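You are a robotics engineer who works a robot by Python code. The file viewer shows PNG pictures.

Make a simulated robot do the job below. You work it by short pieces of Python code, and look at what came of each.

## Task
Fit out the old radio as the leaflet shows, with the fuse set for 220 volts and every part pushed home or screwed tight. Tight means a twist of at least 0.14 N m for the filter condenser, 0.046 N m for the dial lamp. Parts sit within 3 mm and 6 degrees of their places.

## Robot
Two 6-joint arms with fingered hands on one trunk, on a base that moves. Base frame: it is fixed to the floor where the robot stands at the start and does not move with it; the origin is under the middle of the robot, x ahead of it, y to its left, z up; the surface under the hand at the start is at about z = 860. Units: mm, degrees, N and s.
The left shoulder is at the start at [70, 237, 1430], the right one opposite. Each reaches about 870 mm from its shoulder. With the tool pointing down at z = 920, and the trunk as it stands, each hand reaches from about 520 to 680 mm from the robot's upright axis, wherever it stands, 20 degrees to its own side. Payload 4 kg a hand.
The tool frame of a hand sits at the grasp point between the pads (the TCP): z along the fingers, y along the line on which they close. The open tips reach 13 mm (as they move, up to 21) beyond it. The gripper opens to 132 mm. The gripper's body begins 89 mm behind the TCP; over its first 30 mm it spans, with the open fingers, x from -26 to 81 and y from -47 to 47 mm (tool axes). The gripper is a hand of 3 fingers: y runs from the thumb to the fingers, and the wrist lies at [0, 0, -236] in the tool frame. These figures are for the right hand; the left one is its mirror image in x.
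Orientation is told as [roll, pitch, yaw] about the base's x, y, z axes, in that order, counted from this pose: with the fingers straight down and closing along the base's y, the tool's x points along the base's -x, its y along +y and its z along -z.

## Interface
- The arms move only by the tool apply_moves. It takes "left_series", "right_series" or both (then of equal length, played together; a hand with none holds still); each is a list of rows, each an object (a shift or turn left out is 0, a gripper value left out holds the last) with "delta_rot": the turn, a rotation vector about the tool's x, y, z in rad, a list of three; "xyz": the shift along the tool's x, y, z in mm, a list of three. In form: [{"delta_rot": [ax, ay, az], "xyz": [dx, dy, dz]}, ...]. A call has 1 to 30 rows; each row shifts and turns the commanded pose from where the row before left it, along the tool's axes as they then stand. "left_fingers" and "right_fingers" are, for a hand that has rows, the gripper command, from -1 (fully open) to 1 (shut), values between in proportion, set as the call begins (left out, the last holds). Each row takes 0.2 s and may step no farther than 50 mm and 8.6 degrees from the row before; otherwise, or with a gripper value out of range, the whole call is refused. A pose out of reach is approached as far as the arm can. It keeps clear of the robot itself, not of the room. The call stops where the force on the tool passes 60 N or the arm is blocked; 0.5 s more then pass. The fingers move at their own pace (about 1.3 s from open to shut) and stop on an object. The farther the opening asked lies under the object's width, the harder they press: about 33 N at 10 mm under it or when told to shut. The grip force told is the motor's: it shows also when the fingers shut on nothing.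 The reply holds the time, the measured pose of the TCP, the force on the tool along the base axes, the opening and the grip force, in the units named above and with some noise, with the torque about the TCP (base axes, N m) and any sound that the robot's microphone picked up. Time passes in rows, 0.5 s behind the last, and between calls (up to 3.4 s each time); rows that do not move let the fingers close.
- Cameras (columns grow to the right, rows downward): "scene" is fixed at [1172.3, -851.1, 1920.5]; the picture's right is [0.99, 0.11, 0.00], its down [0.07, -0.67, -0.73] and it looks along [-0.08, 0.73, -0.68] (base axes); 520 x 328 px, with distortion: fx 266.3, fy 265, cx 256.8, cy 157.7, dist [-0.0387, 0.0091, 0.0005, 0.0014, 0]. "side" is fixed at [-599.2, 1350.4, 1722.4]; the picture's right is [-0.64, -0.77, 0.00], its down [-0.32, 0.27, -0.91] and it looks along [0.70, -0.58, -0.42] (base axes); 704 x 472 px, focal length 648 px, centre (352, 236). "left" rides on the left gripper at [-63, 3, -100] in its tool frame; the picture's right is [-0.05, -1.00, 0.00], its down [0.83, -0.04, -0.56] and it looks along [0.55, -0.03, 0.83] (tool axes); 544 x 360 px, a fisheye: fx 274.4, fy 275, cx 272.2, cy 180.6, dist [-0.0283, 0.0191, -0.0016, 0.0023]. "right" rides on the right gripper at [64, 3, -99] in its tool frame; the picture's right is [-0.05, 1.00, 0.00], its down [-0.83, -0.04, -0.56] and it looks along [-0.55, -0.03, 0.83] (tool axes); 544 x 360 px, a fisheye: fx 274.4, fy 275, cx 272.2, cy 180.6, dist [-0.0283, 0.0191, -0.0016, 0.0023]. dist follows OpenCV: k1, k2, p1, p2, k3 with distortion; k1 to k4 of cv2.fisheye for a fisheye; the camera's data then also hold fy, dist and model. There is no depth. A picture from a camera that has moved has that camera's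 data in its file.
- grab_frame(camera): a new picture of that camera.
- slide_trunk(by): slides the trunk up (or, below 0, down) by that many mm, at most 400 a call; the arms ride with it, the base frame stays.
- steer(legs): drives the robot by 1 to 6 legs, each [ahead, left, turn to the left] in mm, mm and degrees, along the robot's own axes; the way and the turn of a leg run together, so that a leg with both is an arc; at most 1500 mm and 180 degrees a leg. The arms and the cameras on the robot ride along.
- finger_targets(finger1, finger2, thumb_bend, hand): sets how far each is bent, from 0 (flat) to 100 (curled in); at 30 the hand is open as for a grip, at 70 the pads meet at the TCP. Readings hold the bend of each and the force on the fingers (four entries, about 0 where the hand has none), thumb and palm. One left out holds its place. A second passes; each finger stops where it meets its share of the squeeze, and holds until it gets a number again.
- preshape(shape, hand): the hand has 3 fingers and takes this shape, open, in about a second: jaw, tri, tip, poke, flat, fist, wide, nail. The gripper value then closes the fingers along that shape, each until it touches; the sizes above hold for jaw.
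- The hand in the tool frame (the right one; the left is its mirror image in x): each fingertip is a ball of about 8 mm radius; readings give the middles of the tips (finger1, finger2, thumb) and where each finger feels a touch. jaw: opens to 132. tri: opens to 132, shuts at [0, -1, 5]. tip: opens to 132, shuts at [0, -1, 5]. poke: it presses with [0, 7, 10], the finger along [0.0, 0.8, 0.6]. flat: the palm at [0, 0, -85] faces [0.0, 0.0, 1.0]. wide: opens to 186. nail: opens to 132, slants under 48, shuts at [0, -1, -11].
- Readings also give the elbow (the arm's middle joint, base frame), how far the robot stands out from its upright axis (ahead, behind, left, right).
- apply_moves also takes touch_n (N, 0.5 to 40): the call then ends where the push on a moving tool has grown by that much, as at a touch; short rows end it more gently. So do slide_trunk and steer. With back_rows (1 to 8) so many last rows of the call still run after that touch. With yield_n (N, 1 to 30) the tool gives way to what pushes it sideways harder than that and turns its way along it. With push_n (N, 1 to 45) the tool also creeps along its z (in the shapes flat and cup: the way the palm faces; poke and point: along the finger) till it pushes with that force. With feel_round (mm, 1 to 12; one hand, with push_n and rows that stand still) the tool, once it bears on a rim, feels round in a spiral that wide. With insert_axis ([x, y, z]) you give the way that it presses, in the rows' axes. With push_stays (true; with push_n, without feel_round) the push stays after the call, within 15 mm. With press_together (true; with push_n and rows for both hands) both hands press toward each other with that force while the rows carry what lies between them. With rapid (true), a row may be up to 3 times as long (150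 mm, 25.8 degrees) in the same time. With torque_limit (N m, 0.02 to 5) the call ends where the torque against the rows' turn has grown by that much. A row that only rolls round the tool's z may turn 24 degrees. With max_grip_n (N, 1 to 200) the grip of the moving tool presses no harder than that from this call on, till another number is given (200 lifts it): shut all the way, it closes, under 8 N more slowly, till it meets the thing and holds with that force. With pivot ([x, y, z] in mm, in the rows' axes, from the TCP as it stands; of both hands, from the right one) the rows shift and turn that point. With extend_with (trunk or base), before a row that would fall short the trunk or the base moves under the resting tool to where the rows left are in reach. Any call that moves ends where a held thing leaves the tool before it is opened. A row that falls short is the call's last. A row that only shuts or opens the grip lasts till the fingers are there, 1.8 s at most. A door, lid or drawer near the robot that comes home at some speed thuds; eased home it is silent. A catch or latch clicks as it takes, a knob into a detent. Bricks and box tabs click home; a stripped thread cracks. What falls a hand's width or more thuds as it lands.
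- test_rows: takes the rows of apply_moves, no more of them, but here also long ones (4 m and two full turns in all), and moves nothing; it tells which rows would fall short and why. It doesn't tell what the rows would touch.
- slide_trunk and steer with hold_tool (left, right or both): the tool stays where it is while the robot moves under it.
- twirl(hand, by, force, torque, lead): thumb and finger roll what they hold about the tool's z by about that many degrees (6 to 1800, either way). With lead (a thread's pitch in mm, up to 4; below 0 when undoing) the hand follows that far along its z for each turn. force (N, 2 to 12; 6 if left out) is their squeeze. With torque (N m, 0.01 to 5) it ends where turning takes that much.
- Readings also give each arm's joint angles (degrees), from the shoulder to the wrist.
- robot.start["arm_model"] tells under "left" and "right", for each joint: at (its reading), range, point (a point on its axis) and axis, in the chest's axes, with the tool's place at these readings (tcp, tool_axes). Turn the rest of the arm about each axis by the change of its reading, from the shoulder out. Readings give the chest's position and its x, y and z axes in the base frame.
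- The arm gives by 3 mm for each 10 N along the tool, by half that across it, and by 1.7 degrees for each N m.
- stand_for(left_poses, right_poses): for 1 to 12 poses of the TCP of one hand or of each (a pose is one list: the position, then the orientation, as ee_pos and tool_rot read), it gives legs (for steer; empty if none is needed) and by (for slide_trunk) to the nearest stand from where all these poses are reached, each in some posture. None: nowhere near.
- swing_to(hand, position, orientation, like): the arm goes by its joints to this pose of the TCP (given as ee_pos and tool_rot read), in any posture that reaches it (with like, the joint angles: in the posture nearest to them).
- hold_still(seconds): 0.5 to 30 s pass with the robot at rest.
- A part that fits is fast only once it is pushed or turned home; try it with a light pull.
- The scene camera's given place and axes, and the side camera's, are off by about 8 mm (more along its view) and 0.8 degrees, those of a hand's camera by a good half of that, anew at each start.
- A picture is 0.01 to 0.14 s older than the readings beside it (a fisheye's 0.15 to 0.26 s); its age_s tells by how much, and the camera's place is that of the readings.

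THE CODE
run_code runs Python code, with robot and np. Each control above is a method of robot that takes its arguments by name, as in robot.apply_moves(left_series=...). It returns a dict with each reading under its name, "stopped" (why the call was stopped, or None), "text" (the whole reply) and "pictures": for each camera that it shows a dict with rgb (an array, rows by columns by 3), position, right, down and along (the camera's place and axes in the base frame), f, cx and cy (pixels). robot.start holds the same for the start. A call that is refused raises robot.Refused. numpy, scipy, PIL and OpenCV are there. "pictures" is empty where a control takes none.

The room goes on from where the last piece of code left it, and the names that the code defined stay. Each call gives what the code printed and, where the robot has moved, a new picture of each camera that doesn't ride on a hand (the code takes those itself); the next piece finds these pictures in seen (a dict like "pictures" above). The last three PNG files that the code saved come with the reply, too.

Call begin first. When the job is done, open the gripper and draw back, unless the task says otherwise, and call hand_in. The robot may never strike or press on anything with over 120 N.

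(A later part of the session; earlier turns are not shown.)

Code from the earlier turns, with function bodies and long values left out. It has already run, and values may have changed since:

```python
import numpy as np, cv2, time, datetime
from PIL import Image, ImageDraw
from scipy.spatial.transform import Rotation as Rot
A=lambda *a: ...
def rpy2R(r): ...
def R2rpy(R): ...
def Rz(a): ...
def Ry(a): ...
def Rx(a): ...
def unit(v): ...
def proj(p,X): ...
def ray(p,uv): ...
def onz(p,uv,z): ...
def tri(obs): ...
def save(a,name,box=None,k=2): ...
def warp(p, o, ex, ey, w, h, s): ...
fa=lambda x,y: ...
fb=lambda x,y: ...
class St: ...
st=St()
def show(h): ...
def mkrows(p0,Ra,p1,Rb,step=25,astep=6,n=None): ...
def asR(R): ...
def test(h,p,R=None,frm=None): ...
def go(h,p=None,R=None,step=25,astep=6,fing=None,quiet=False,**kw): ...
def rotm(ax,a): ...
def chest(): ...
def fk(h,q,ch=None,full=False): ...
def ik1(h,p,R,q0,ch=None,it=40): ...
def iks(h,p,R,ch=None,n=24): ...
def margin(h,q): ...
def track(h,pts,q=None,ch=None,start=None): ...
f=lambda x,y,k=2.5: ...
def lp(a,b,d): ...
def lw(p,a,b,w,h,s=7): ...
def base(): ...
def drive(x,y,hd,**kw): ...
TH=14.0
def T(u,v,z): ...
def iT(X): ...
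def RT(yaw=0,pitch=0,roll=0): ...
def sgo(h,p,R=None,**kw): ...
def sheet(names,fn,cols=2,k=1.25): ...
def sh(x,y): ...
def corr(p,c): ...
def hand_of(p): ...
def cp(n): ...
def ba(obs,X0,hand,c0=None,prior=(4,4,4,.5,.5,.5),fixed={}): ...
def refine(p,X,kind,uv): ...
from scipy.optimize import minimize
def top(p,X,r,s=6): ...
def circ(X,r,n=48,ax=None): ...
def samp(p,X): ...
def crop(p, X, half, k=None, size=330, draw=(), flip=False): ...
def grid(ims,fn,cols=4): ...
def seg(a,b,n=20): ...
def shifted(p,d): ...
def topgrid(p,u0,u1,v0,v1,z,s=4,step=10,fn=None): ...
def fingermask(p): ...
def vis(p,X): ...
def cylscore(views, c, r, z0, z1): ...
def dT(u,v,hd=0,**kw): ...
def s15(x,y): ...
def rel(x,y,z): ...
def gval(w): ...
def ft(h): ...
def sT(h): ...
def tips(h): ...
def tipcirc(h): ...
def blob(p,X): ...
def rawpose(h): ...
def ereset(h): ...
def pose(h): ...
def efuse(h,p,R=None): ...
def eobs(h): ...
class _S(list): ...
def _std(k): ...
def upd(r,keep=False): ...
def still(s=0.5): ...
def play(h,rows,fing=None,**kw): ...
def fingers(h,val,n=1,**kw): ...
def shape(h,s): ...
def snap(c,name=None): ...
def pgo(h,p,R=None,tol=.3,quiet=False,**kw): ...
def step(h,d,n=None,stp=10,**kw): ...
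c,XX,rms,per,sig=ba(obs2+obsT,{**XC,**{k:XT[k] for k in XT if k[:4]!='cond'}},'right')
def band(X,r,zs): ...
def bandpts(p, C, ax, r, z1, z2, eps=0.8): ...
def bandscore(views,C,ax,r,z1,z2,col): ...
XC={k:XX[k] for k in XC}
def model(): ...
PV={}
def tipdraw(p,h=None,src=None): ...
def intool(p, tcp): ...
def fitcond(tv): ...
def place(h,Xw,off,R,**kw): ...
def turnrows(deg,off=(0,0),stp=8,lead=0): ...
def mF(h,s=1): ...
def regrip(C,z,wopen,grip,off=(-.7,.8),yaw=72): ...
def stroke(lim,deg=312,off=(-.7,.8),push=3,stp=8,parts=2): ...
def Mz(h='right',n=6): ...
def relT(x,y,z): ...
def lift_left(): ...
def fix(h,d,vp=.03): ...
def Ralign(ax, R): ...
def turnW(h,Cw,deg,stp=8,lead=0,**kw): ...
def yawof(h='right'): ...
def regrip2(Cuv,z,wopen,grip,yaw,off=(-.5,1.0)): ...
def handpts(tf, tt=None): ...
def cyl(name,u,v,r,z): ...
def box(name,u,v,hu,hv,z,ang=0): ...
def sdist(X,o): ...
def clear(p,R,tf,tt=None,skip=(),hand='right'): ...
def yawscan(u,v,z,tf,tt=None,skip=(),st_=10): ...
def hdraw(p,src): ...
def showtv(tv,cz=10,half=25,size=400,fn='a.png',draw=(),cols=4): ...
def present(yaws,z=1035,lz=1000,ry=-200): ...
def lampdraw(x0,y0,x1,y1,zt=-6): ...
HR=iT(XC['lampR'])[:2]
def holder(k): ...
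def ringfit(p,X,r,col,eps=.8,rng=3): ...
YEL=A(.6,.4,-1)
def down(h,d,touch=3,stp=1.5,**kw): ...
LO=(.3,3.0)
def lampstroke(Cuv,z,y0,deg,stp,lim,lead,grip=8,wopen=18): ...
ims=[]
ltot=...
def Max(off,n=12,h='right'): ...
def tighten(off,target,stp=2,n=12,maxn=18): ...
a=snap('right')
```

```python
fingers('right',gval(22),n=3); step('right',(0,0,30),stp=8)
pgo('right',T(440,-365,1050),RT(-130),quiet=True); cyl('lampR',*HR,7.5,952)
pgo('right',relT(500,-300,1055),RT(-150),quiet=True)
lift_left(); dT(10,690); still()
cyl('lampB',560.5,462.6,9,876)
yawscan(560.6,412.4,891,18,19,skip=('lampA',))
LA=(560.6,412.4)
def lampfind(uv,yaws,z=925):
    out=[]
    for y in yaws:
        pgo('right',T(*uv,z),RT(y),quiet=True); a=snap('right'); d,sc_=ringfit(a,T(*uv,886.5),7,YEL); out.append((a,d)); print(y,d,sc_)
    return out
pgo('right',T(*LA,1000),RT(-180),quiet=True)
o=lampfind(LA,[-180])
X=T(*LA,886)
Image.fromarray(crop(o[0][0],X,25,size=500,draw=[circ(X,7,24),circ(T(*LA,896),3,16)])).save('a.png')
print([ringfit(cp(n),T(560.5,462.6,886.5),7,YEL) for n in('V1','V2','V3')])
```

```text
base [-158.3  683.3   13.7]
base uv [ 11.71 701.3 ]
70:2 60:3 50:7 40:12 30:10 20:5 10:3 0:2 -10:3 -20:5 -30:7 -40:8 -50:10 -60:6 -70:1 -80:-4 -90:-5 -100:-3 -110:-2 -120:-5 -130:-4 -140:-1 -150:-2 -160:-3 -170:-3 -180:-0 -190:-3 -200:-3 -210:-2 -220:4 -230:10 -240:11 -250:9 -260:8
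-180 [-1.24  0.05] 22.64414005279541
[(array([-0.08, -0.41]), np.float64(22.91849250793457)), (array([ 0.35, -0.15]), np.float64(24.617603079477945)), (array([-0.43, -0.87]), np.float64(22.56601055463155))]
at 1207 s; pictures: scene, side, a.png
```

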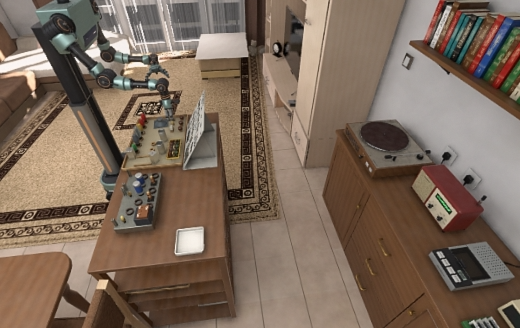

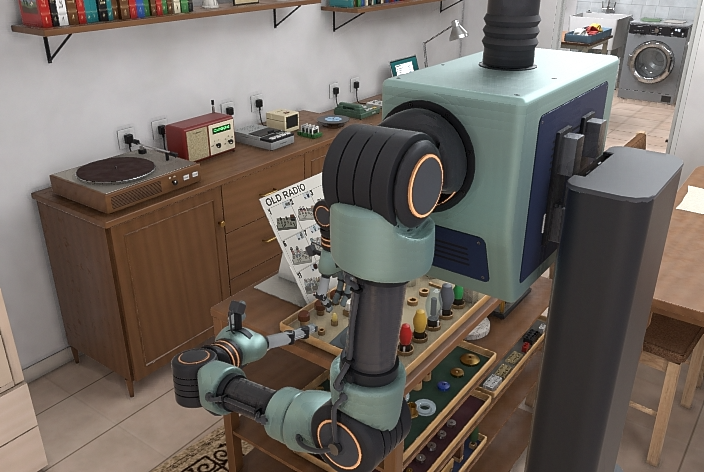

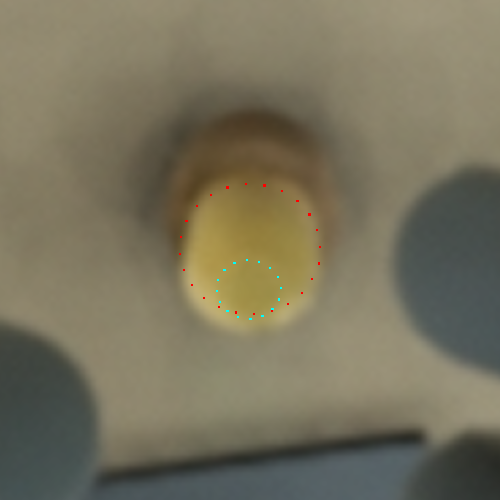

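```python
o2=lampfind(LA,[-55,-145,-235]); d=np.mean([x[1] for x in o2[::2]],0); print(d)
fix('right',-T(*d,0))
place('right',T(*LA,912),(.3,2.8,0),RT(-235),quiet=True)
place('right',T(*LA,891),(.3,2.8,0),RT(-235),step=6)
fingers('right',1,n=3,max_grip_n=8); still(2); sT('right'); ft('right'); print(tipcirc('right'))
step('right',(0,0,12),stp=2); step('right',(0,0,70),stp=8); ft('right')
pgo('right',T(530,450,1040),RT(-235),quiet=True)
tv=present([-258,-172,-82,8],z=1045)
showtv(tv,draw=lampdraw(.3,3,.3,3),cols=3,size=500,half=22)
```

```text
-55 [ 0.09 -1.81] 22.564188480377197
-145 [-0.23 -0.82] 20.86104466120402
-235 [-0.89 -0.39] 21.711522563298544
[-0.4 -1.1]
right t 1223.4 uvz [562.9 414.1 891. ] rpy [  0.   0. 125.] F [ 0.3  0.7 -0.3] M [-0.002, 0.032, 0.0] w 24.0 g 0.0 q [ 29   5   0  48   4 -77 141]
right t 1227.2 uvz [562.9 414.1 891. ] rpy [  0.   0. 125.] F [-1.3 -0.4  0.2] M [-0.051, 0.002, 0.0] w 4.7 g 8.1 q [ 29   5   0  48   4 -77 141]
 w 4.7 g 8.1 tips [[11.9, 8.6, 4.2], [-12.6, 8.0, 4.8], [0.3, -9.6, 2.7]] ff [4.1, 2.9, 0.0, 0.1, 5.5, 0.0] {'right_touch': [[5.8, 7.4, 8.9], [-5.8, 5.3, 5.6], [0.6, -3.0, 3.0]]}
(array([-0.23,  3.54]), np.float64(5.147460709896842))
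 w 4.3 g 8.1 tips [[12.7, 8.1, 4.7], [-12.6, 8.0, 4.8], [0.3, -9.6, 2.7]] ff [3.6, 3.1, 0.0, 0.0, 6.1, 0.0] {'right_touch': [[6.1, 5.3, 3.9], [-6.3, 4.7, 4.3], [-0.1, -2.8, 2.6]]}
at 1251 s; pictures: scene, side, a.png
```

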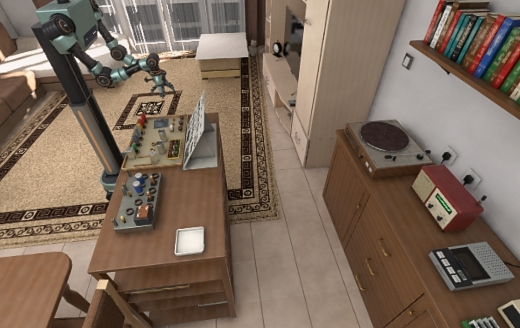

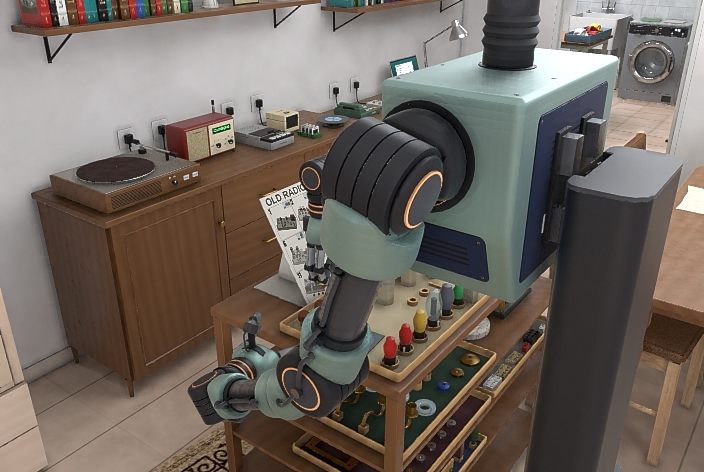

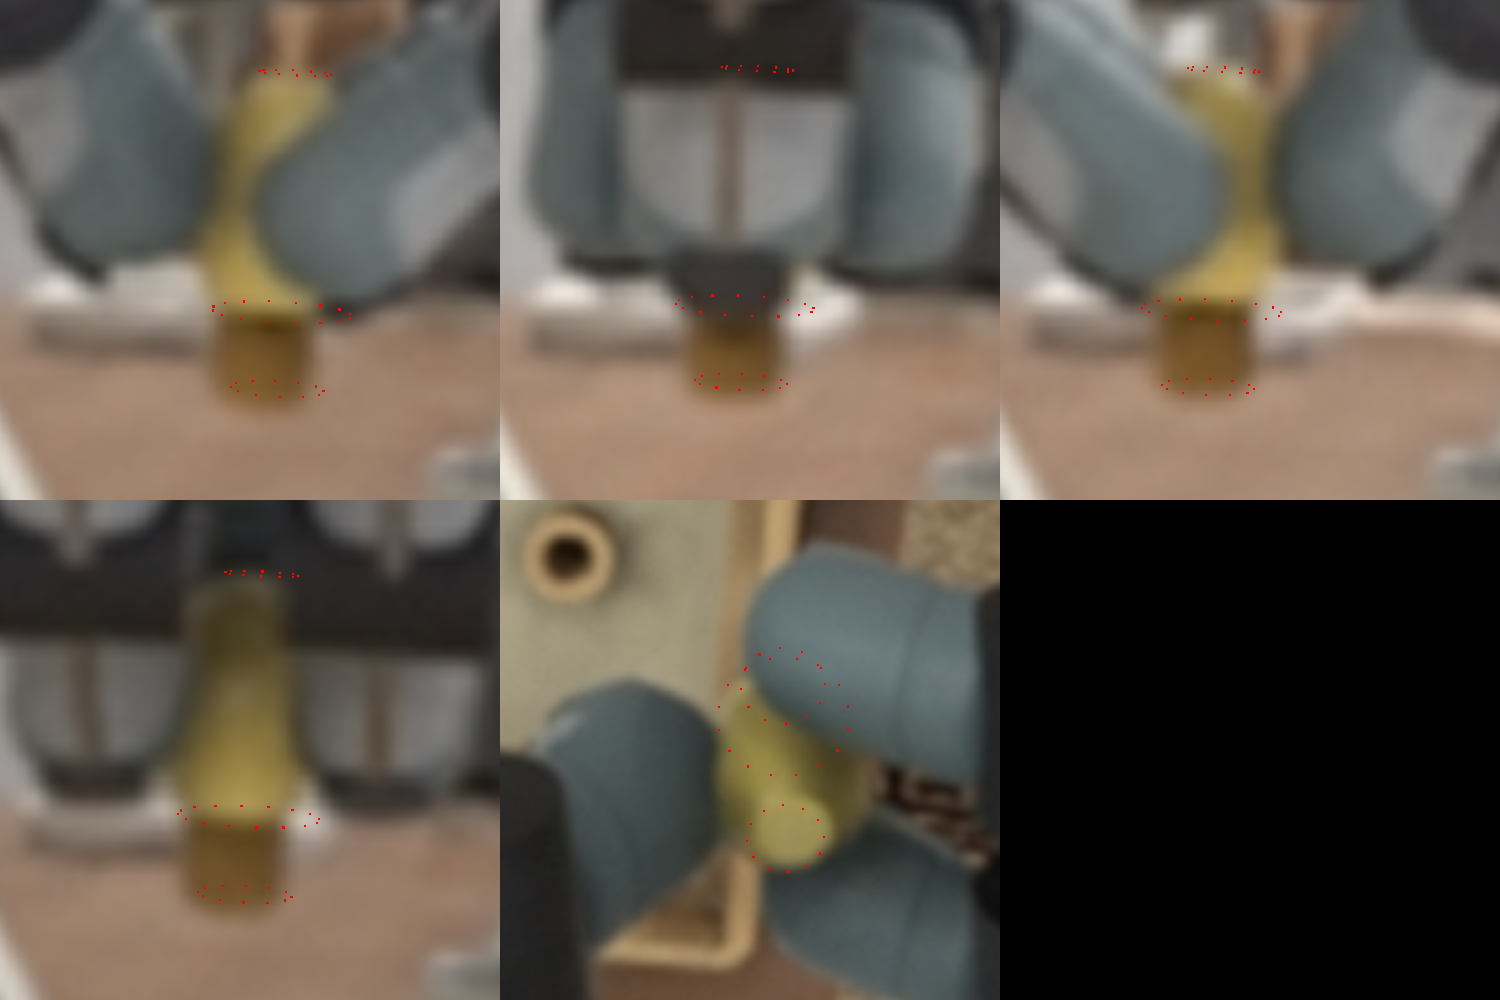

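```python
La=A(.7,3.2,-5.5); Lb=A(-.05,2.5,23.3); lax=unit(Lb-La)
pgo('right',relT(500,-280,1055),RT(-80),quiet=True); pgo('right',relT(490,-280,1055),RT(-175),quiet=True); lift_left()
dT(-50,80); still()
pgo('left',T(410,20,1010),RT(-80,-78),quiet=True)
HL=iT(XC['lampL'])[:2]; print(HL)
R=Ralign(lax,RT(-158))
print([clear(T(*HL,z)-R@Lb,R,9,10)[0] for z in range(1020,925,-10)])
place('right',T(*HL,1015),Lb,R,quiet=True)
place('right',T(*HL,958),Lb,R,step=10)
a=snap('right','W3'); b=snap('left','LW3')
d,sc_=ringfit(a,XC['lampL'],8,YEL); print(d,sc_)
grid([crop(a,XC['lampL'],30,size=600,draw=[circ(XC['lampL']+T(*d,0),8)]),crop(a,XC['lampL'],100,size=600,draw=[model()]),crop(b,XC['lampL']+A(0,0,30),70,size=600,draw=[holder('lampL')])],'a.png',3)
```

```text
base [-73.2  60.6  13.1]
base uv [-56.37  76.51]
[ 422.29 -220.96]
[47.8, 38.7, 30.0, 22.1, 15.9, 12.9, 12.5, 12.5, 11.5, 7.4]
right t 1276.2 uvz [ 420.7 -218.4  981.2] rpy [   1.4    1.5 -158. ] F [0.2 0.4 0.1] M [-0.024, 0.027, 0.01] w 4.0 g 7.8 q [  10    5    0   92    4 -100   67]
[ 0.88 -1.35] 12.277754529317221
at 1276 s; pictures: scene, side, a.png
```

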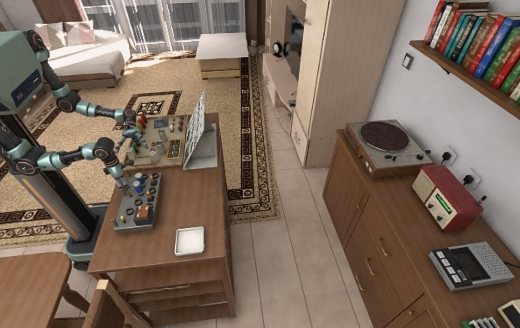

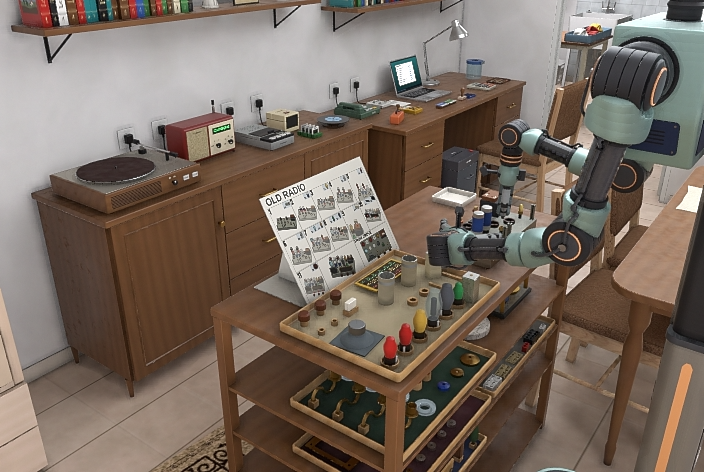

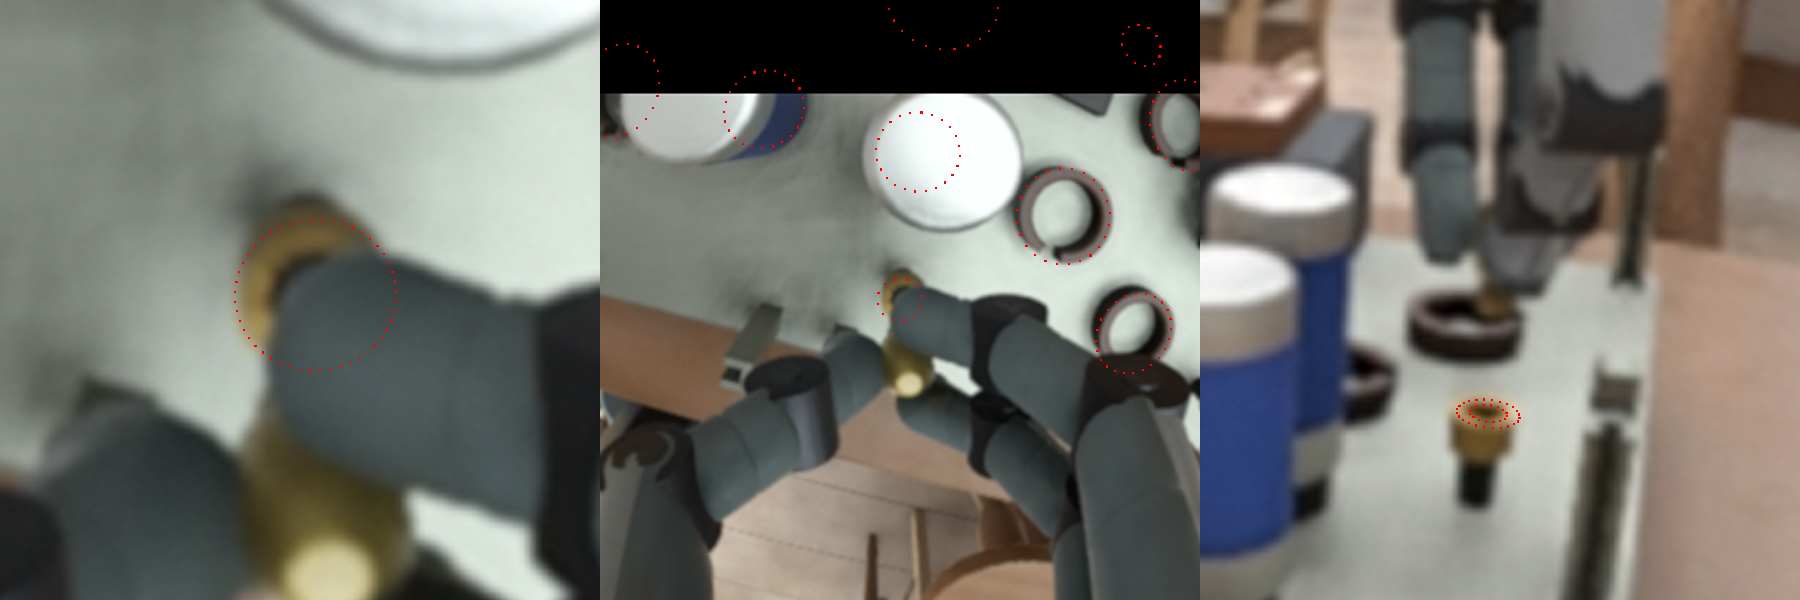

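```python
step('right',(0,0,22),stp=8); still(.6); a=snap('right'); d2,sc_=ringfit(a,XC['lampL'],8,YEL); print(d2,sc_)
im0=crop(a,XC['lampL'],30,size=500,draw=[circ(XC['lampL']+T(*d2,0),8)])
dd=(d+2*d2)/3; fix('right',-T(*dd,0))
place('right',T(*HL,958),Lb,R,step=8,quiet=True)
place('right',T(*HL,934),Lb,R,step=8)
r=down('right',8,2,.7); ft('right')
a=snap('right','W4'); b=snap('left','LW4')
grid([im0,crop(a,XC['lampL'],30,size=500,draw=[holder('lampL')]),crop(b,XC['lampL']+A(0,0,10),40,size=500,draw=[holder('lampL')])],'a.png',3)
```

```text
[-0.28 -0.84] 27.78408392270406
right t 1280.8 uvz [ 420.7 -218.4  957.4] rpy [   1.4    1.5 -158. ] F [0.2 0.  0.7] M [0.015, 0.017, -0.02] w 4.0 g 7.3 q [ 10   5   0  89   4 -96  67]
STOPPED: stopped in row 11 (right hand): the force on the tool changed by as much as was asked; the commanded pose now lies on the row's line, as far along as the tool got
  !! stopped in row 11 (right hand): the force on the tool changed by as much as was asked; the commanded pose now lies on the row's line, as far along as the tool got
right t 1284.6 uvz [ 420.9 -218.4  952.3] rpy [   1.4    1.5 -158. ] F [ 2.2 -0.2  0.2] M [-0.032, -0.002, 0.0] w 3.7 g 8.2 q [ 10   5   0  88   4 -95  67]
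  meanF [ 1.31  0.12 -0.6 ]
 w 3.7 g 8.2 tips [[12.7, 6.9, 5.1], [-12.6, 8.0, 4.8], [0.3, -9.6, 2.7]] ff [6.1, 4.5, 0.0, 0.0, 5.1, 0.0] {'right_touch': [[6.6, 4.8, 4.8], [-6.5, 4.7, 4.8], [-0.9, -3.6, 3.3]]}
at 1285 s; pictures: scene, side, a.png
```

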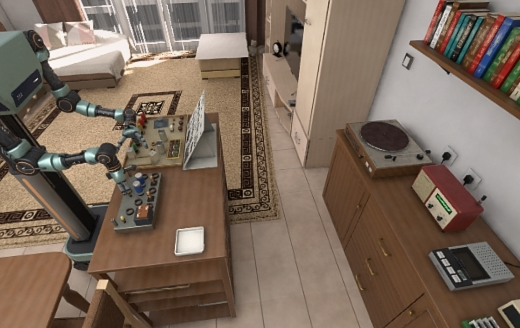

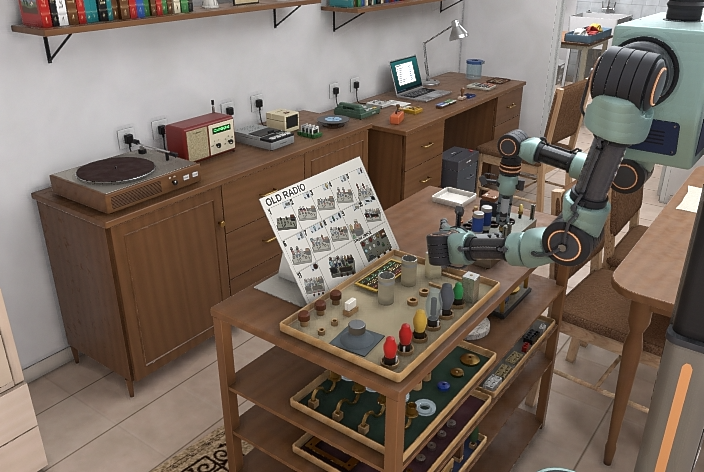

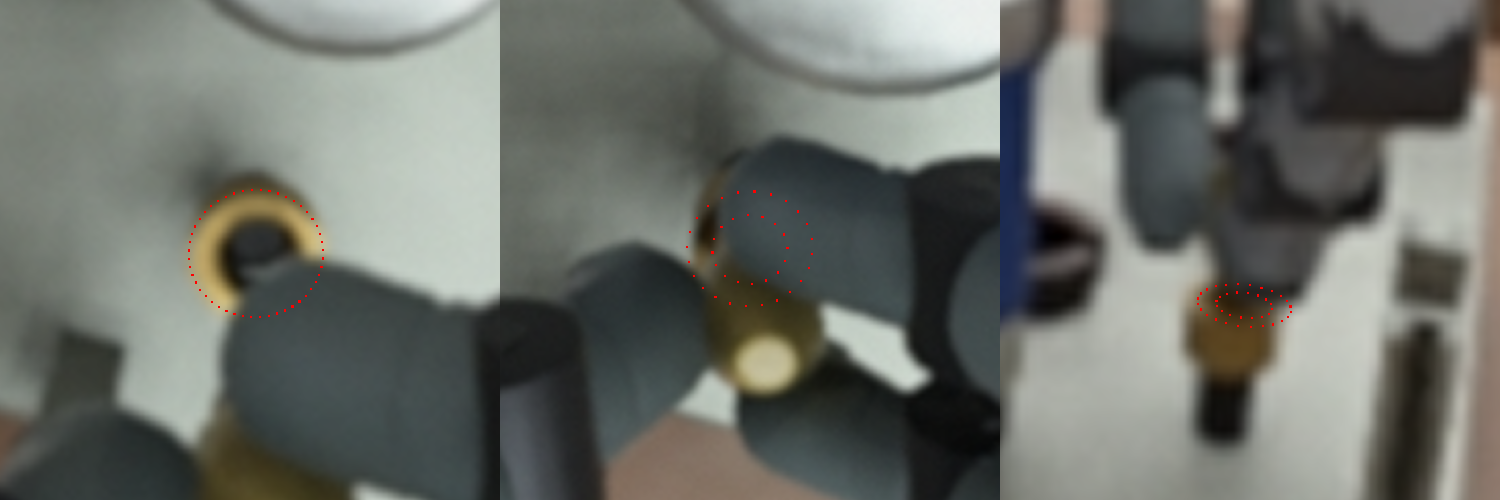

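```python
tp,tR=pose('right'); Cw=tp+tR@Lb
r=turnW('right',Cw,48,stp=6,push_n=2,torque_limit=.05); sT('right'); mF('right')
for i in range(3): step('right',(0,0,1)); mF('right')
step('right',(0,0,-2)); mF('right')
for z in (951,945): print(z,[(y,clear(T(*HL,z)-RT(y)@A(*LO,0),RT(y),17,18)[0]) for y in range(-145,-226,-5)])
```

```text
right t 1286.6 uvz [ 424.5 -218.8  950.8] rpy [  1.4   1.6 154. ] F [ 4.1 -0.4  2.9] M [-0.027, 0.017, 0.02] w 3.2 g 8.2 q [ 11   4   0  86   1 -96 114]
  mean F [ 2.06 -1.38  1.81] {}
  mean F [ 2.39 -0.22  1.43] {}
  mean F [ 2.67 -0.69 -0.33] {}
  mean F [ 2.98 -0.91 -2.31] {}
  mean F [ 2.81 -1.46  0.89] {}
951 [(-145, 0.3), (-150, 2.8), (-155, 5.3), (-160, 7.7), (-165, 9.6), (-170, 11.9), (-175, 14.4), (-180, 16.7), (-185, 17.2), (-190, 13.7), (-195, 9.6), (-200, 6.0), (-205, 2.9), (-210, 0.6), (-215, -0.6), (-220, -0.6), (-225, 0.6)]
945 [(-145, -0.1), (-150, 2.0), (-155, 2.9), (-160, 4.6), (-165, 7.0), (-170, 9.7), (-175, 12.7), (-180, 15.8), (-185, 17.2), (-190, 13.7), (-195, 9.6), (-200, 5.9), (-205, 2.9), (-210, 0.6), (-215, -0.6), (-220, -0.6), (-225, 0.5)]
at 1293 s; pictures: scene, side
```

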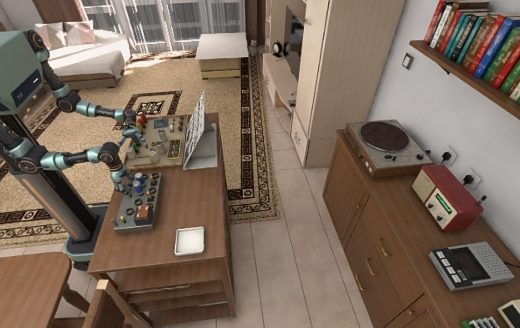

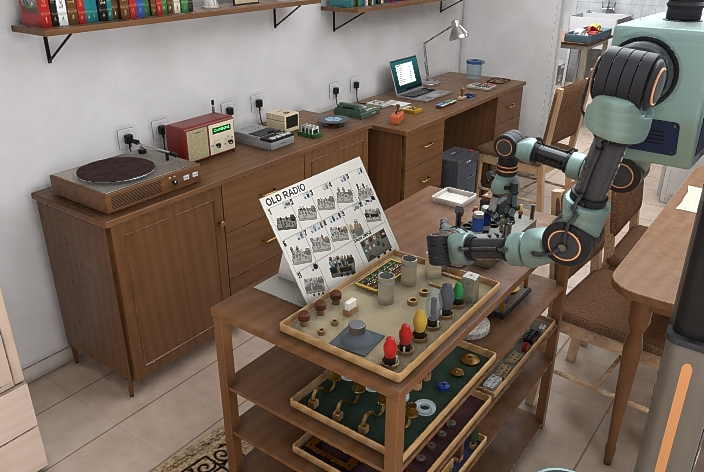

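```python
ltot=48; ims=[]
for k in range(30):
    r,a=lampstroke(HL,951.3-ltot/360*1.8,-154,50,7 if ltot<850 else 2.5,.04 if ltot<850 else .03,1.8); ltot+=50
    if k%3==0 or r['stopped']: ims.append(crop(a,T(*HL,945),25,size=300,draw=[holder('lampL')]))
    if r['stopped']: break
print(ltot,Max(LO))
grid(ims,'a.png',5)
```

```text
z 951.1 F0 [-0.66 -1.87  0.04] F1 [ 2.32  0.62 -0.03] Mz 0.02 w 1.1 yaw -204 tipc [1.04 4.41]
z 950.8 F0 [-1.15 -0.72 -0.18] F1 [3.02 0.47 0.05] Mz 0.03 w 0.3 yaw -204 tipc [1.38 4.29]
z 950.6 F0 [ 0.35 -0.5   0.12] F1 [0.41 2.05 0.08] Mz 0.0 w 2.4 yaw -204 tipc [0.35 2.77]
z 950.3 F0 [ 0.51 -0.19  0.06] F1 [ 2.32 -0.84  0.16] Mz 0.01 w 2.7 yaw -204 tipc [0.38 3.93]
z 950.1 F0 [ 1.02 -1.47 -0.13] F1 [ 0.07 -1.3  -0.02] Mz 0.0 w 4.2 yaw -204 tipc [0.15 3.01]
z 949.8 F0 [-0.96  2.66  0.04] F1 [1.68 3.82 0.02] Mz -0.04 w 1.3 yaw -204 tipc [0.64 3.97]
z 949.6 F0 [-1.05  0.23  0.12] F1 [ 2.49  1.98 -0.05] Mz 0.03 w 2.3 yaw -204 tipc [1.15 3.84]
z 949.3 F0 [-0.07 -0.34 -0.31] F1 [1.09 0.95 1.45] Mz -0.01 w 2.2 yaw -204 tipc [0.54 2.84]
z 949.1 F0 [-0.02 -0.62  0.12] F1 [2.34 1.95 0.38] Mz 0.02 w 0.8 yaw -204 tipc [0.79 4.3 ]
z 948.8 F0 [ 0.08 -0.75  0.02] F1 [2.01 1.02 0.  ] Mz 0.0 w 2.9 yaw -204 tipc [-0.7   3.04]
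z 948.6 F0 [-0.73 -1.58  0.12] F1 [1.56 1.64 0.29] Mz 0.04 w 2.1 yaw -204 tipc [-0.01  3.47]
z 948.3 F0 [ 0.45 -0.55 -0.21] F1 [ 1.82  1.67 -0.04] Mz 0.03 w 3.0 yaw -204 tipc [0.42 3.03]
z 948.1 F0 [-0.08 -0.41  0.06] F1 [ 1.86  1.25 -1.01] Mz 0.06 w 1.9 yaw -204 tipc [0.23 2.66]
z 947.8 F0 [ 0.18 -1.14  0.  ] F1 [ 2.26 -0.72  0.4 ] Mz 0.02 w 2.7 yaw -204 tipc [0.78 3.11]
z 947.6 F0 [-0.88  1.28  0.16] F1 [2.27 1.62 0.  ] Mz -0.01 w 1.6 yaw -204 tipc [0.11 3.45]
z 947.3 F0 [ 0.02 -0.59 -0.14] F1 [2.43 0.84 0.72] Mz 0.0 w 1.6 yaw -204 tipc [-0.03  3.4 ]
z 947.1 F0 [-0.4   0.54 -0.05] F1 [ 1.54  1.84 -0.04] Mz 0.01 w 3.3 yaw -204 tipc [0.25 3.62]
z 946.8 F0 [-1.5  -0.54 -0.02] F1 [ 1.83  0.52 -0.08] Mz -0.01 w 1.0 yaw -204 tipc [1.57 3.14]
z 946.6 F0 [-0.43  1.2   0.06] F1 [3.44 1.62 0.39] Mz 0.01 w 1.2 yaw -204 tipc [0.61 3.34]
z 946.3 F0 [-0.9   1.04  0.04] F1 [2.19 4.09 0.15] Mz -0.01 w 1.1 yaw -204 tipc [1.04 4.41]
z 946.1 F0 [-0.7   0.14 -0.15] F1 [2.99 0.66 0.08] Mz 0.03 w 2.3 yaw -204 tipc [0.11 2.47]
z 945.8 F0 [-1.05  0.92  0.18] F1 [1.73 1.62 0.06] Mz 0.06 w 3.6 yaw -204 tipc [1.03 3.03]
STOPPED: stopped in row 11 (right hand): the torque grew by the amount asked; the commanded pose is now the measured one
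  !! stopped in row 11 (right hand): the torque grew by the amount asked; the commanded pose is now the measured one
z 945.6 F0 [-1.18  1.45 -0.05] F1 [-0.16  2.49 -0.1 ] Mz 0.05 w 2.0 yaw -180 tipc [1.04 4.77]
1198 (0.023063998795497066, array([-0.38,  2.08,  0.03]))
at 1565 s; pictures: scene, side, a.png
```

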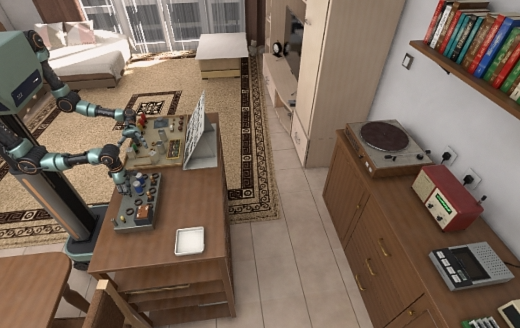

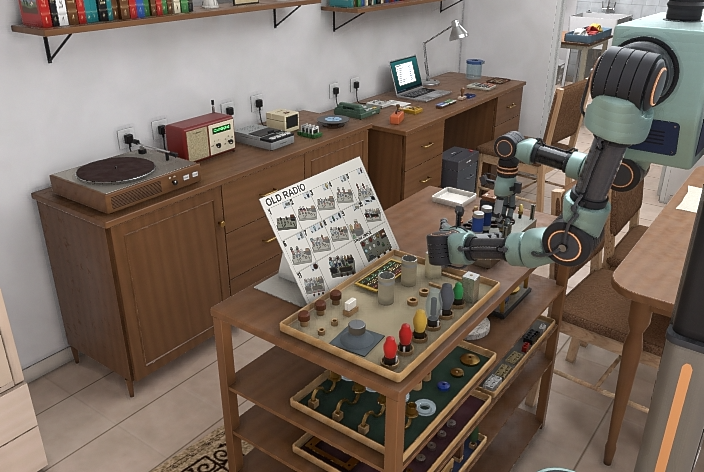

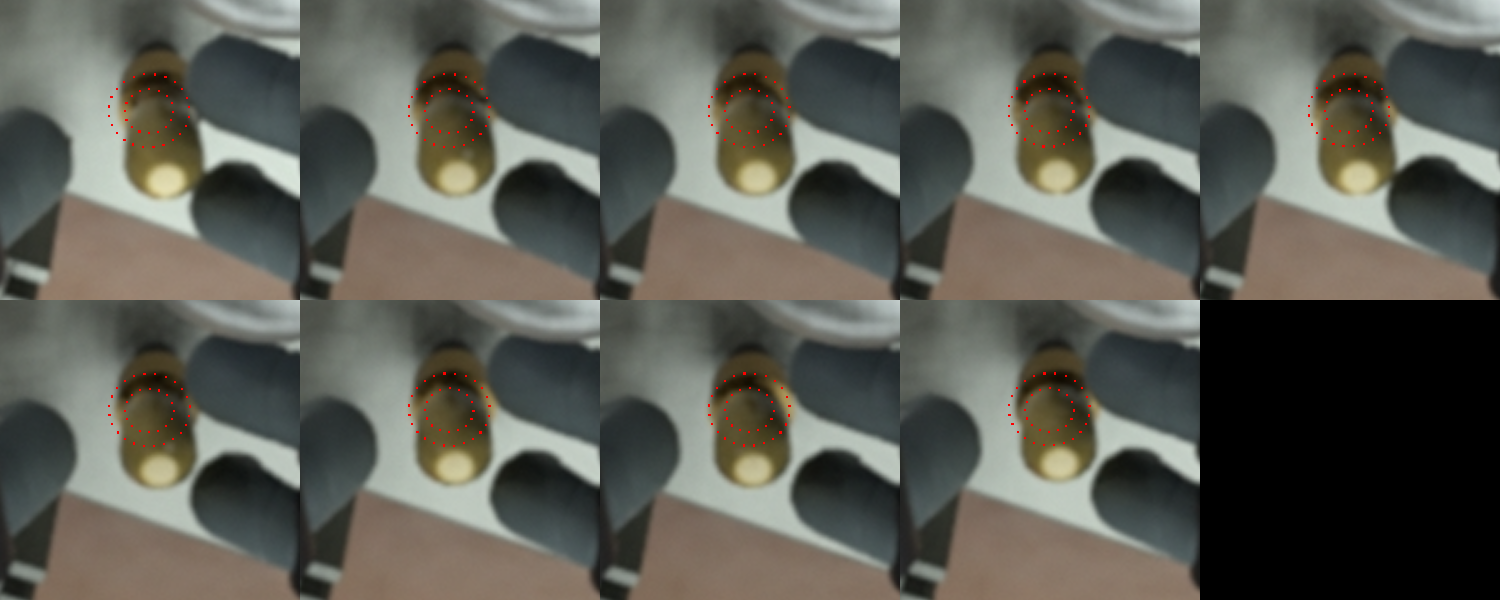

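```python
HL2=HL+A(.3,-.7)
fingers('right',gval(18),n=2); print('zero',Max(LO,20))
turnW('right',T(*HL2,0),yawof()+158,stp=8); place('right',T(*HL2,945.3),(*LO,0),RT(-158),quiet=True); a=snap('right')
fingers('right',1,n=3,max_grip_n=13); still(2); print(Max(LO,8)); ft('right')
print(tighten(LO,.068,stp=2,n=14,maxn=21),yawof())
```

```text
zero (-0.009009702255784553, array([0.  , 0.03, 0.1 ]))
(-0.01743698030601227, array([-0.96,  2.68, -0.06]))
 w 1.0 g 12.5 tips [[11.9, 9.1, 5.0], [-12.0, 4.7, 4.3], [-0.4, -8.9, 3.9]] ff [6.3, 4.8, 0.0, 0.0, 12.6, 0.0] {'right_touch': [[5.9, 6.7, 6.5], [-6.1, 4.3, 3.0], [-0.8, -2.9, 4.0]]}
2 0.0029 [-2.26  2.44  0.06] 1.1
4 0.0293 [-1.25  2.8   0.06] 1.2
6 0.0464 [-2.6   2.7   0.01] 1.2
8 0.0556 [-2.68  2.63 -0.13] 1.2
10 0.0542 [-2.07  2.63  0.02] 1.2
12 0.0798 [-2.44  2.76  0.09] 1.2
   again 0.0699
True -169.92121021587738
at 1649 s; pictures: scene, side
```

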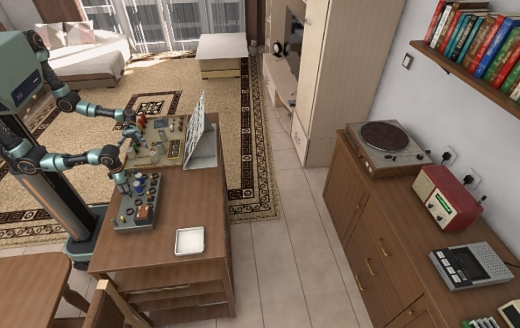

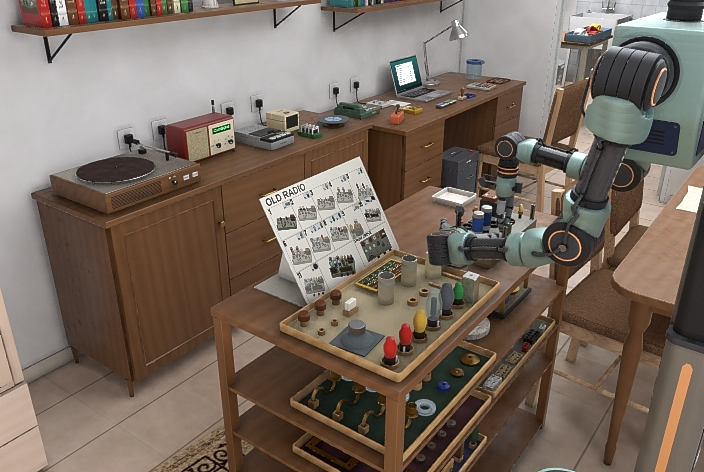

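```python
fingers('right',gval(18),n=3); place('right',T(*HL2,1010),(*LO,0),RT(-172),step=8); cyl('lampL',*HL,7.5,952)
b=snap('left','LK3')
pgo('right',T(500,-200,1045),RT(-179),quiet=True); fingers('right',-1,n=3); a=snap('right','K3')
def sq(X,hu,hv,ang,n=12):
    c=[A(X)+Rz(TH+ang)@A(su*hu,sv*hv,0) for su,sv in((1,1),(1,-1),(-1,-1),(-1,1),(1,1))]
    return np.vstack([seg(c[i],c[i+1],n) for i in range(4)])
def sqscore(views,X,hu,hv,ang,col,eps=.8):
    t=0
    I=sq(X,hu-eps,hv-eps,ang,14); O=sq(X,hu+eps,hv+eps,ang,14)
    for p in views:
        a,ok=samp(p,I); b,_=samp(p,O); t+=(((a-b)@col)*ok).mean()
    return t/len(views)
WH=A(.2,.3,.5)
CAN={}
for k,ns,ang in(('canA',['T2','T5','T7','T8'],0),('canB',['T3','T5','T6','T7','T8'],-35)):
    x=iT(XX[k]); vs=[cp(n) for n in ns]
    s=minimize(lambda x:-sqscore(vs,T(*x[:3]),x[3],x[4],x[5],WH),[x[0],x[1],935,17,17,ang],method='Powell'); print(k,s.x,s.fun); CAN[k]=s.x
BASE={}
for k in('coilL','coilR'):
    x=iT(XC[k]); vs=[PV[n] for n in('C1','C2','C3','C7','C9','C10')]
    s=minimize(lambda x:sqscore(vs,T(*x[:3]),x[3],x[4],x[5],WH),[x[0],x[1],908,15,15,0],method='Powell'); print(k,s.x,s.fun); BASE[k]=s.x
ims=[]
for k,ns in(('canA',['T2','T7']),('canB',['T5','T6'])):
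    x=CAN[k]; ims+=[crop(cp(n),T(x[0],x[1],915),50,size=400,draw=[sq(T(*x[:3]),*x[3:]),sq(T(x[0],x[1],866),*x[3:])]) for n in ns]
x=BASE['coilL']; ims+=[crop(p,T(x[0],x[1],920),40,size=400,draw=[sq(T(*x[:3]),*x[3:])]) for p in(cp('LC1'),PV['C3'],a)]+[crop(b,T(440,-260,930),90,size=400)]
grid(ims,'a.png')
```

```text
right t 1652.8 uvz [ 421.8 -218.6 1010.2] rpy [   0.    0. -172.] F [-0.3  0.1  0.4] M [-0.022, -0.046, 0.0] w 18.5 g 0.1 q [  13    6    0   94    5 -107   82]
canA [354.23 110.79 934.96  16.64  16.76   0.33] -50.29323509420667
canB [492.32  58.25 934.35  16.81  16.73 -35.52] -61.73684931891305
coilL [ 524.71 -150.04  908.49   15.35   15.36    0.3 ] -28.499023052056632
coilR [ 524.51 -252.69  908.82   15.25   15.23   -0.57] -42.8432301061494
at 1657 s; pictures: scene, side, a.png
```

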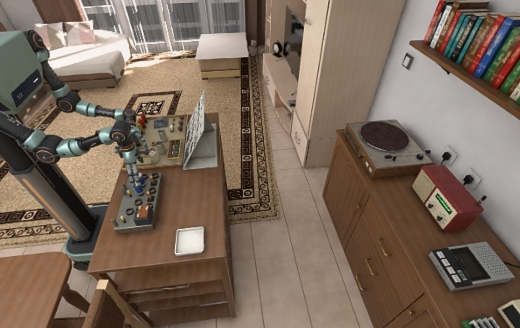

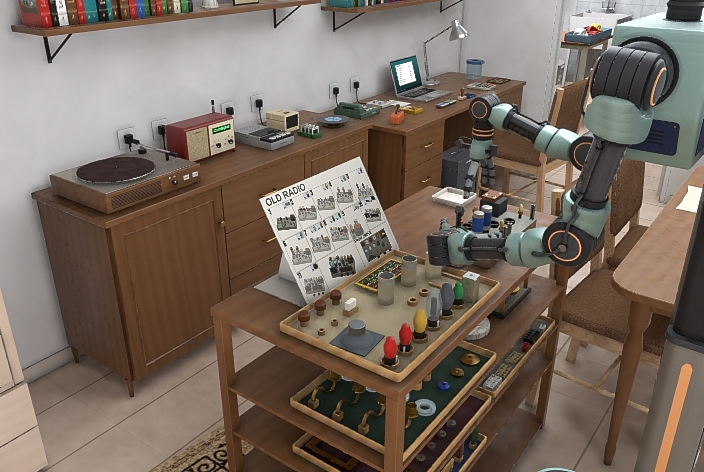

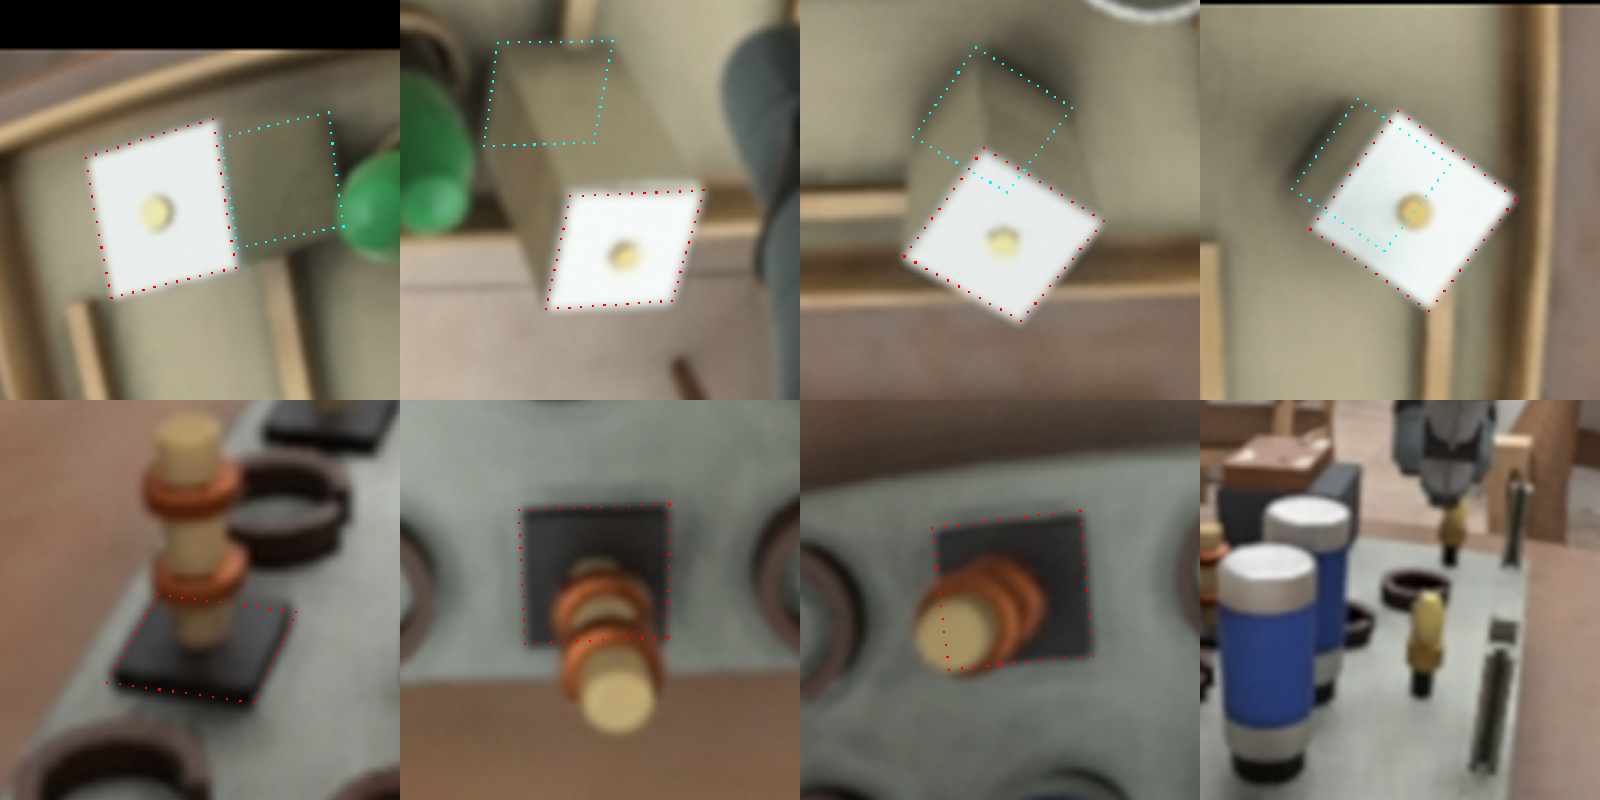

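```python
pgo('right',relT(520,-290,1058),RT(-125),quiet=True); lift_left()
dT(-30,350); still(); fingers('right',gval(48),n=2)
x=CAN['canB']; pgo('right',T(x[0],x[1],1000),RT(x[5]),quiet=True); pgo('right',T(x[0],x[1],960),RT(x[5]))
a=snap('right','X1')
def canfit(a,x):
    s=minimize(lambda d:-sqscore([a],T(x[0]+d[0],x[1]+d[1],934.7),16.7,16.7,x[5]+d[2],WH),[0,0,0],method='Powell'); return s.x,s.fun
d,sc_=canfit(a,x); print(d,sc_); print(clear(T(x[0],x[1],929),RT(x[5]),32,33,skip=('canB',)))
Image.fromarray(crop(a,T(x[0],x[1],925),50,size=700,draw=[sq(T(x[0]+d[0],x[1]+d[1],934.7),16.7,16.7,x[5]+d[2])])).save('a.png')
```

```text
base [-115.2  337.8   13.9]
base uv [-30.06 355.64]
right t 1674.6 uvz [492.3  58.3 960. ] rpy [  0.    0.  -35.5] F [ 0.7 -0.1 -0.1] M [-0.032, -0.002, -0.01] w 48.7 g 0.1 q [ 19   8   0  75   8 -94 -57]
[-0.62 -0.21 -0.57] -79.23916176387242
(0.0, 'shA')
at 1675 s; pictures: scene, side, a.png
```

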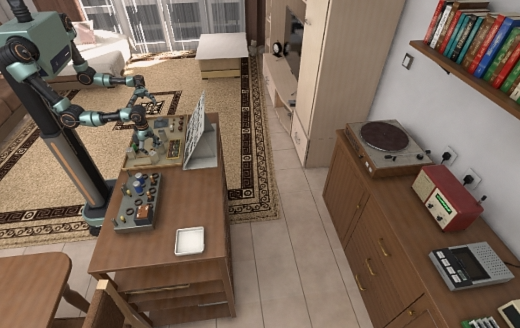

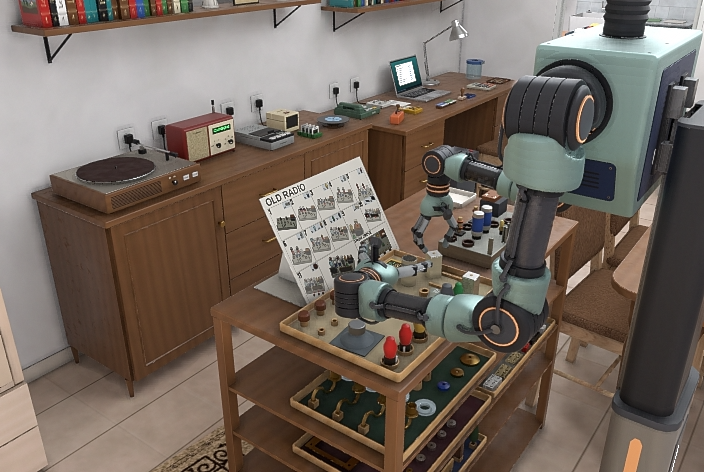

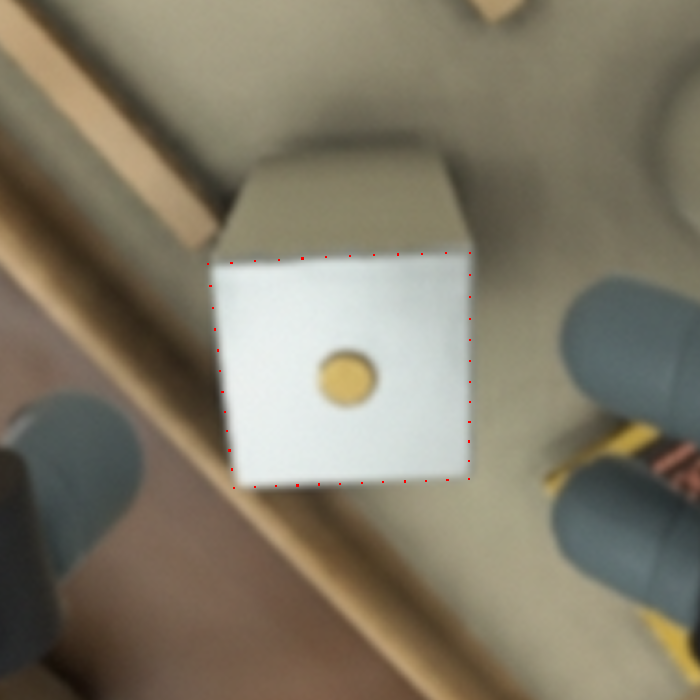

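```python
yw=x[5]-90+d[2]/2
print(clear(T(x[0],x[1],929),RT(yw),30,31,skip=('canB',)))
fingers('right',gval(44),n=2)
pgo('right',T(x[0],x[1],962),RT(yw),quiet=True); a=snap('right'); d,sc_=canfit(a,x); print(d,sc_); fix('right',-T(d[0],d[1],0)); yw=x[5]-90+d[2]
place('right',T(x[0],x[1],929),(0,-.7,0),RT(yw),step=8)
fingers('right',1,n=3,max_grip_n=16); still(2); sT('right'); ft('right')
step('right',(0,0,8),stp=2); step('right',(0,0,90),stp=10); still(); ft('right')
def held_top(a):
    # top face of the held can in the tool frame: x,y,z,yaw,tilts
    p=intool(a,a['tcp']); return p
def boxpts(q,h=16.7,L=68):
    Rr=Rot.from_euler('xyz',q[3:6],degrees=True).as_matrix()
    def ring(z,hh):
        c=[A(sx*hh,sy*hh,z) for sx,sy in((1,1),(1,-1),(-1,-1),(-1,1),(1,1))]
        return np.vstack([seg(c[i],c[i+1],14) for i in range(4)])@Rr.T+q[:3]
    return ring,Rr
def canfit_tool(tv,q0):
    def sc_(q):
        ring,Rr=boxpts(A(q[0],q[1],q[2],0,0,q[3])); p=tv[-1]; a,ok=samp(p,ring(0,15.9)); b,_=samp(p,ring(0,17.5)); return -((a-b)@WH).mean()
    return minimize(sc_,q0,method='Powell').x
pgo('right',T(500,80,1050),RT(-90),quiet=True)
tv=present([-82,-172],z=1060,lz=1020)
q=canfit_tool(tv,[0,-.7,-5.7,0]); print(q)
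ring,Rr=boxpts(A(q[0],q[1],q[2],0,0,q[3]))
showtv(tv,cz=30,half=48,size=550,cols=3,draw=[ring(0,16.7),ring(68,16.7)])
```

```text
(30.5, 'rimR')
[ 1.06  0.4  -0.18] -98.79427513395036
right t 1681.9 uvz [492.7  58.1 929.4] rpy [   0.     0.  -125.7] F [-0.  -0.5 -0.2] M [-0.015, -0.017, -0.01] w 43.1 g 0.0 q [ 19   8   0  69   7 -89  33]
right t 1685.2 uvz [492.7  58.1 929.4] rpy [   0.     0.  -125.7] F [-0.8  0.5 -0.2] M [-0.022, -0.005, 0.01] w 29.4 g 15.5 q [ 19   8   0  69   7 -88  33]
 w 29.4 g 15.5 tips [[12.1, 22.5, 4.8], [-11.3, 22.2, 4.8], [0.9, -23.2, 3.8]] ff [8.1, 7.1, 0.0, 0.1, 15.1, 0.1] {'right_touch': [[11.0, 17.3, 5.0], [-11.8, 17.1, 5.6], [0.0, -17.1, 3.5]]}
 w 29.4 g 15.9 tips [[12.1, 22.5, 4.8], [-11.3, 22.2, 4.8], [0.9, -23.2, 3.8]] ff [8.0, 7.0, 0.1, 0.0, 14.9, 0.0] {'right_touch': [[11.3, 17.6, 5.1], [-12.4, 15.9, 4.5], [-0.5, -16.5, 4.2]]}
[ 1.8   0.01 -4.68 -1.  ]
at 1702 s; pictures: scene, side, a.png
```

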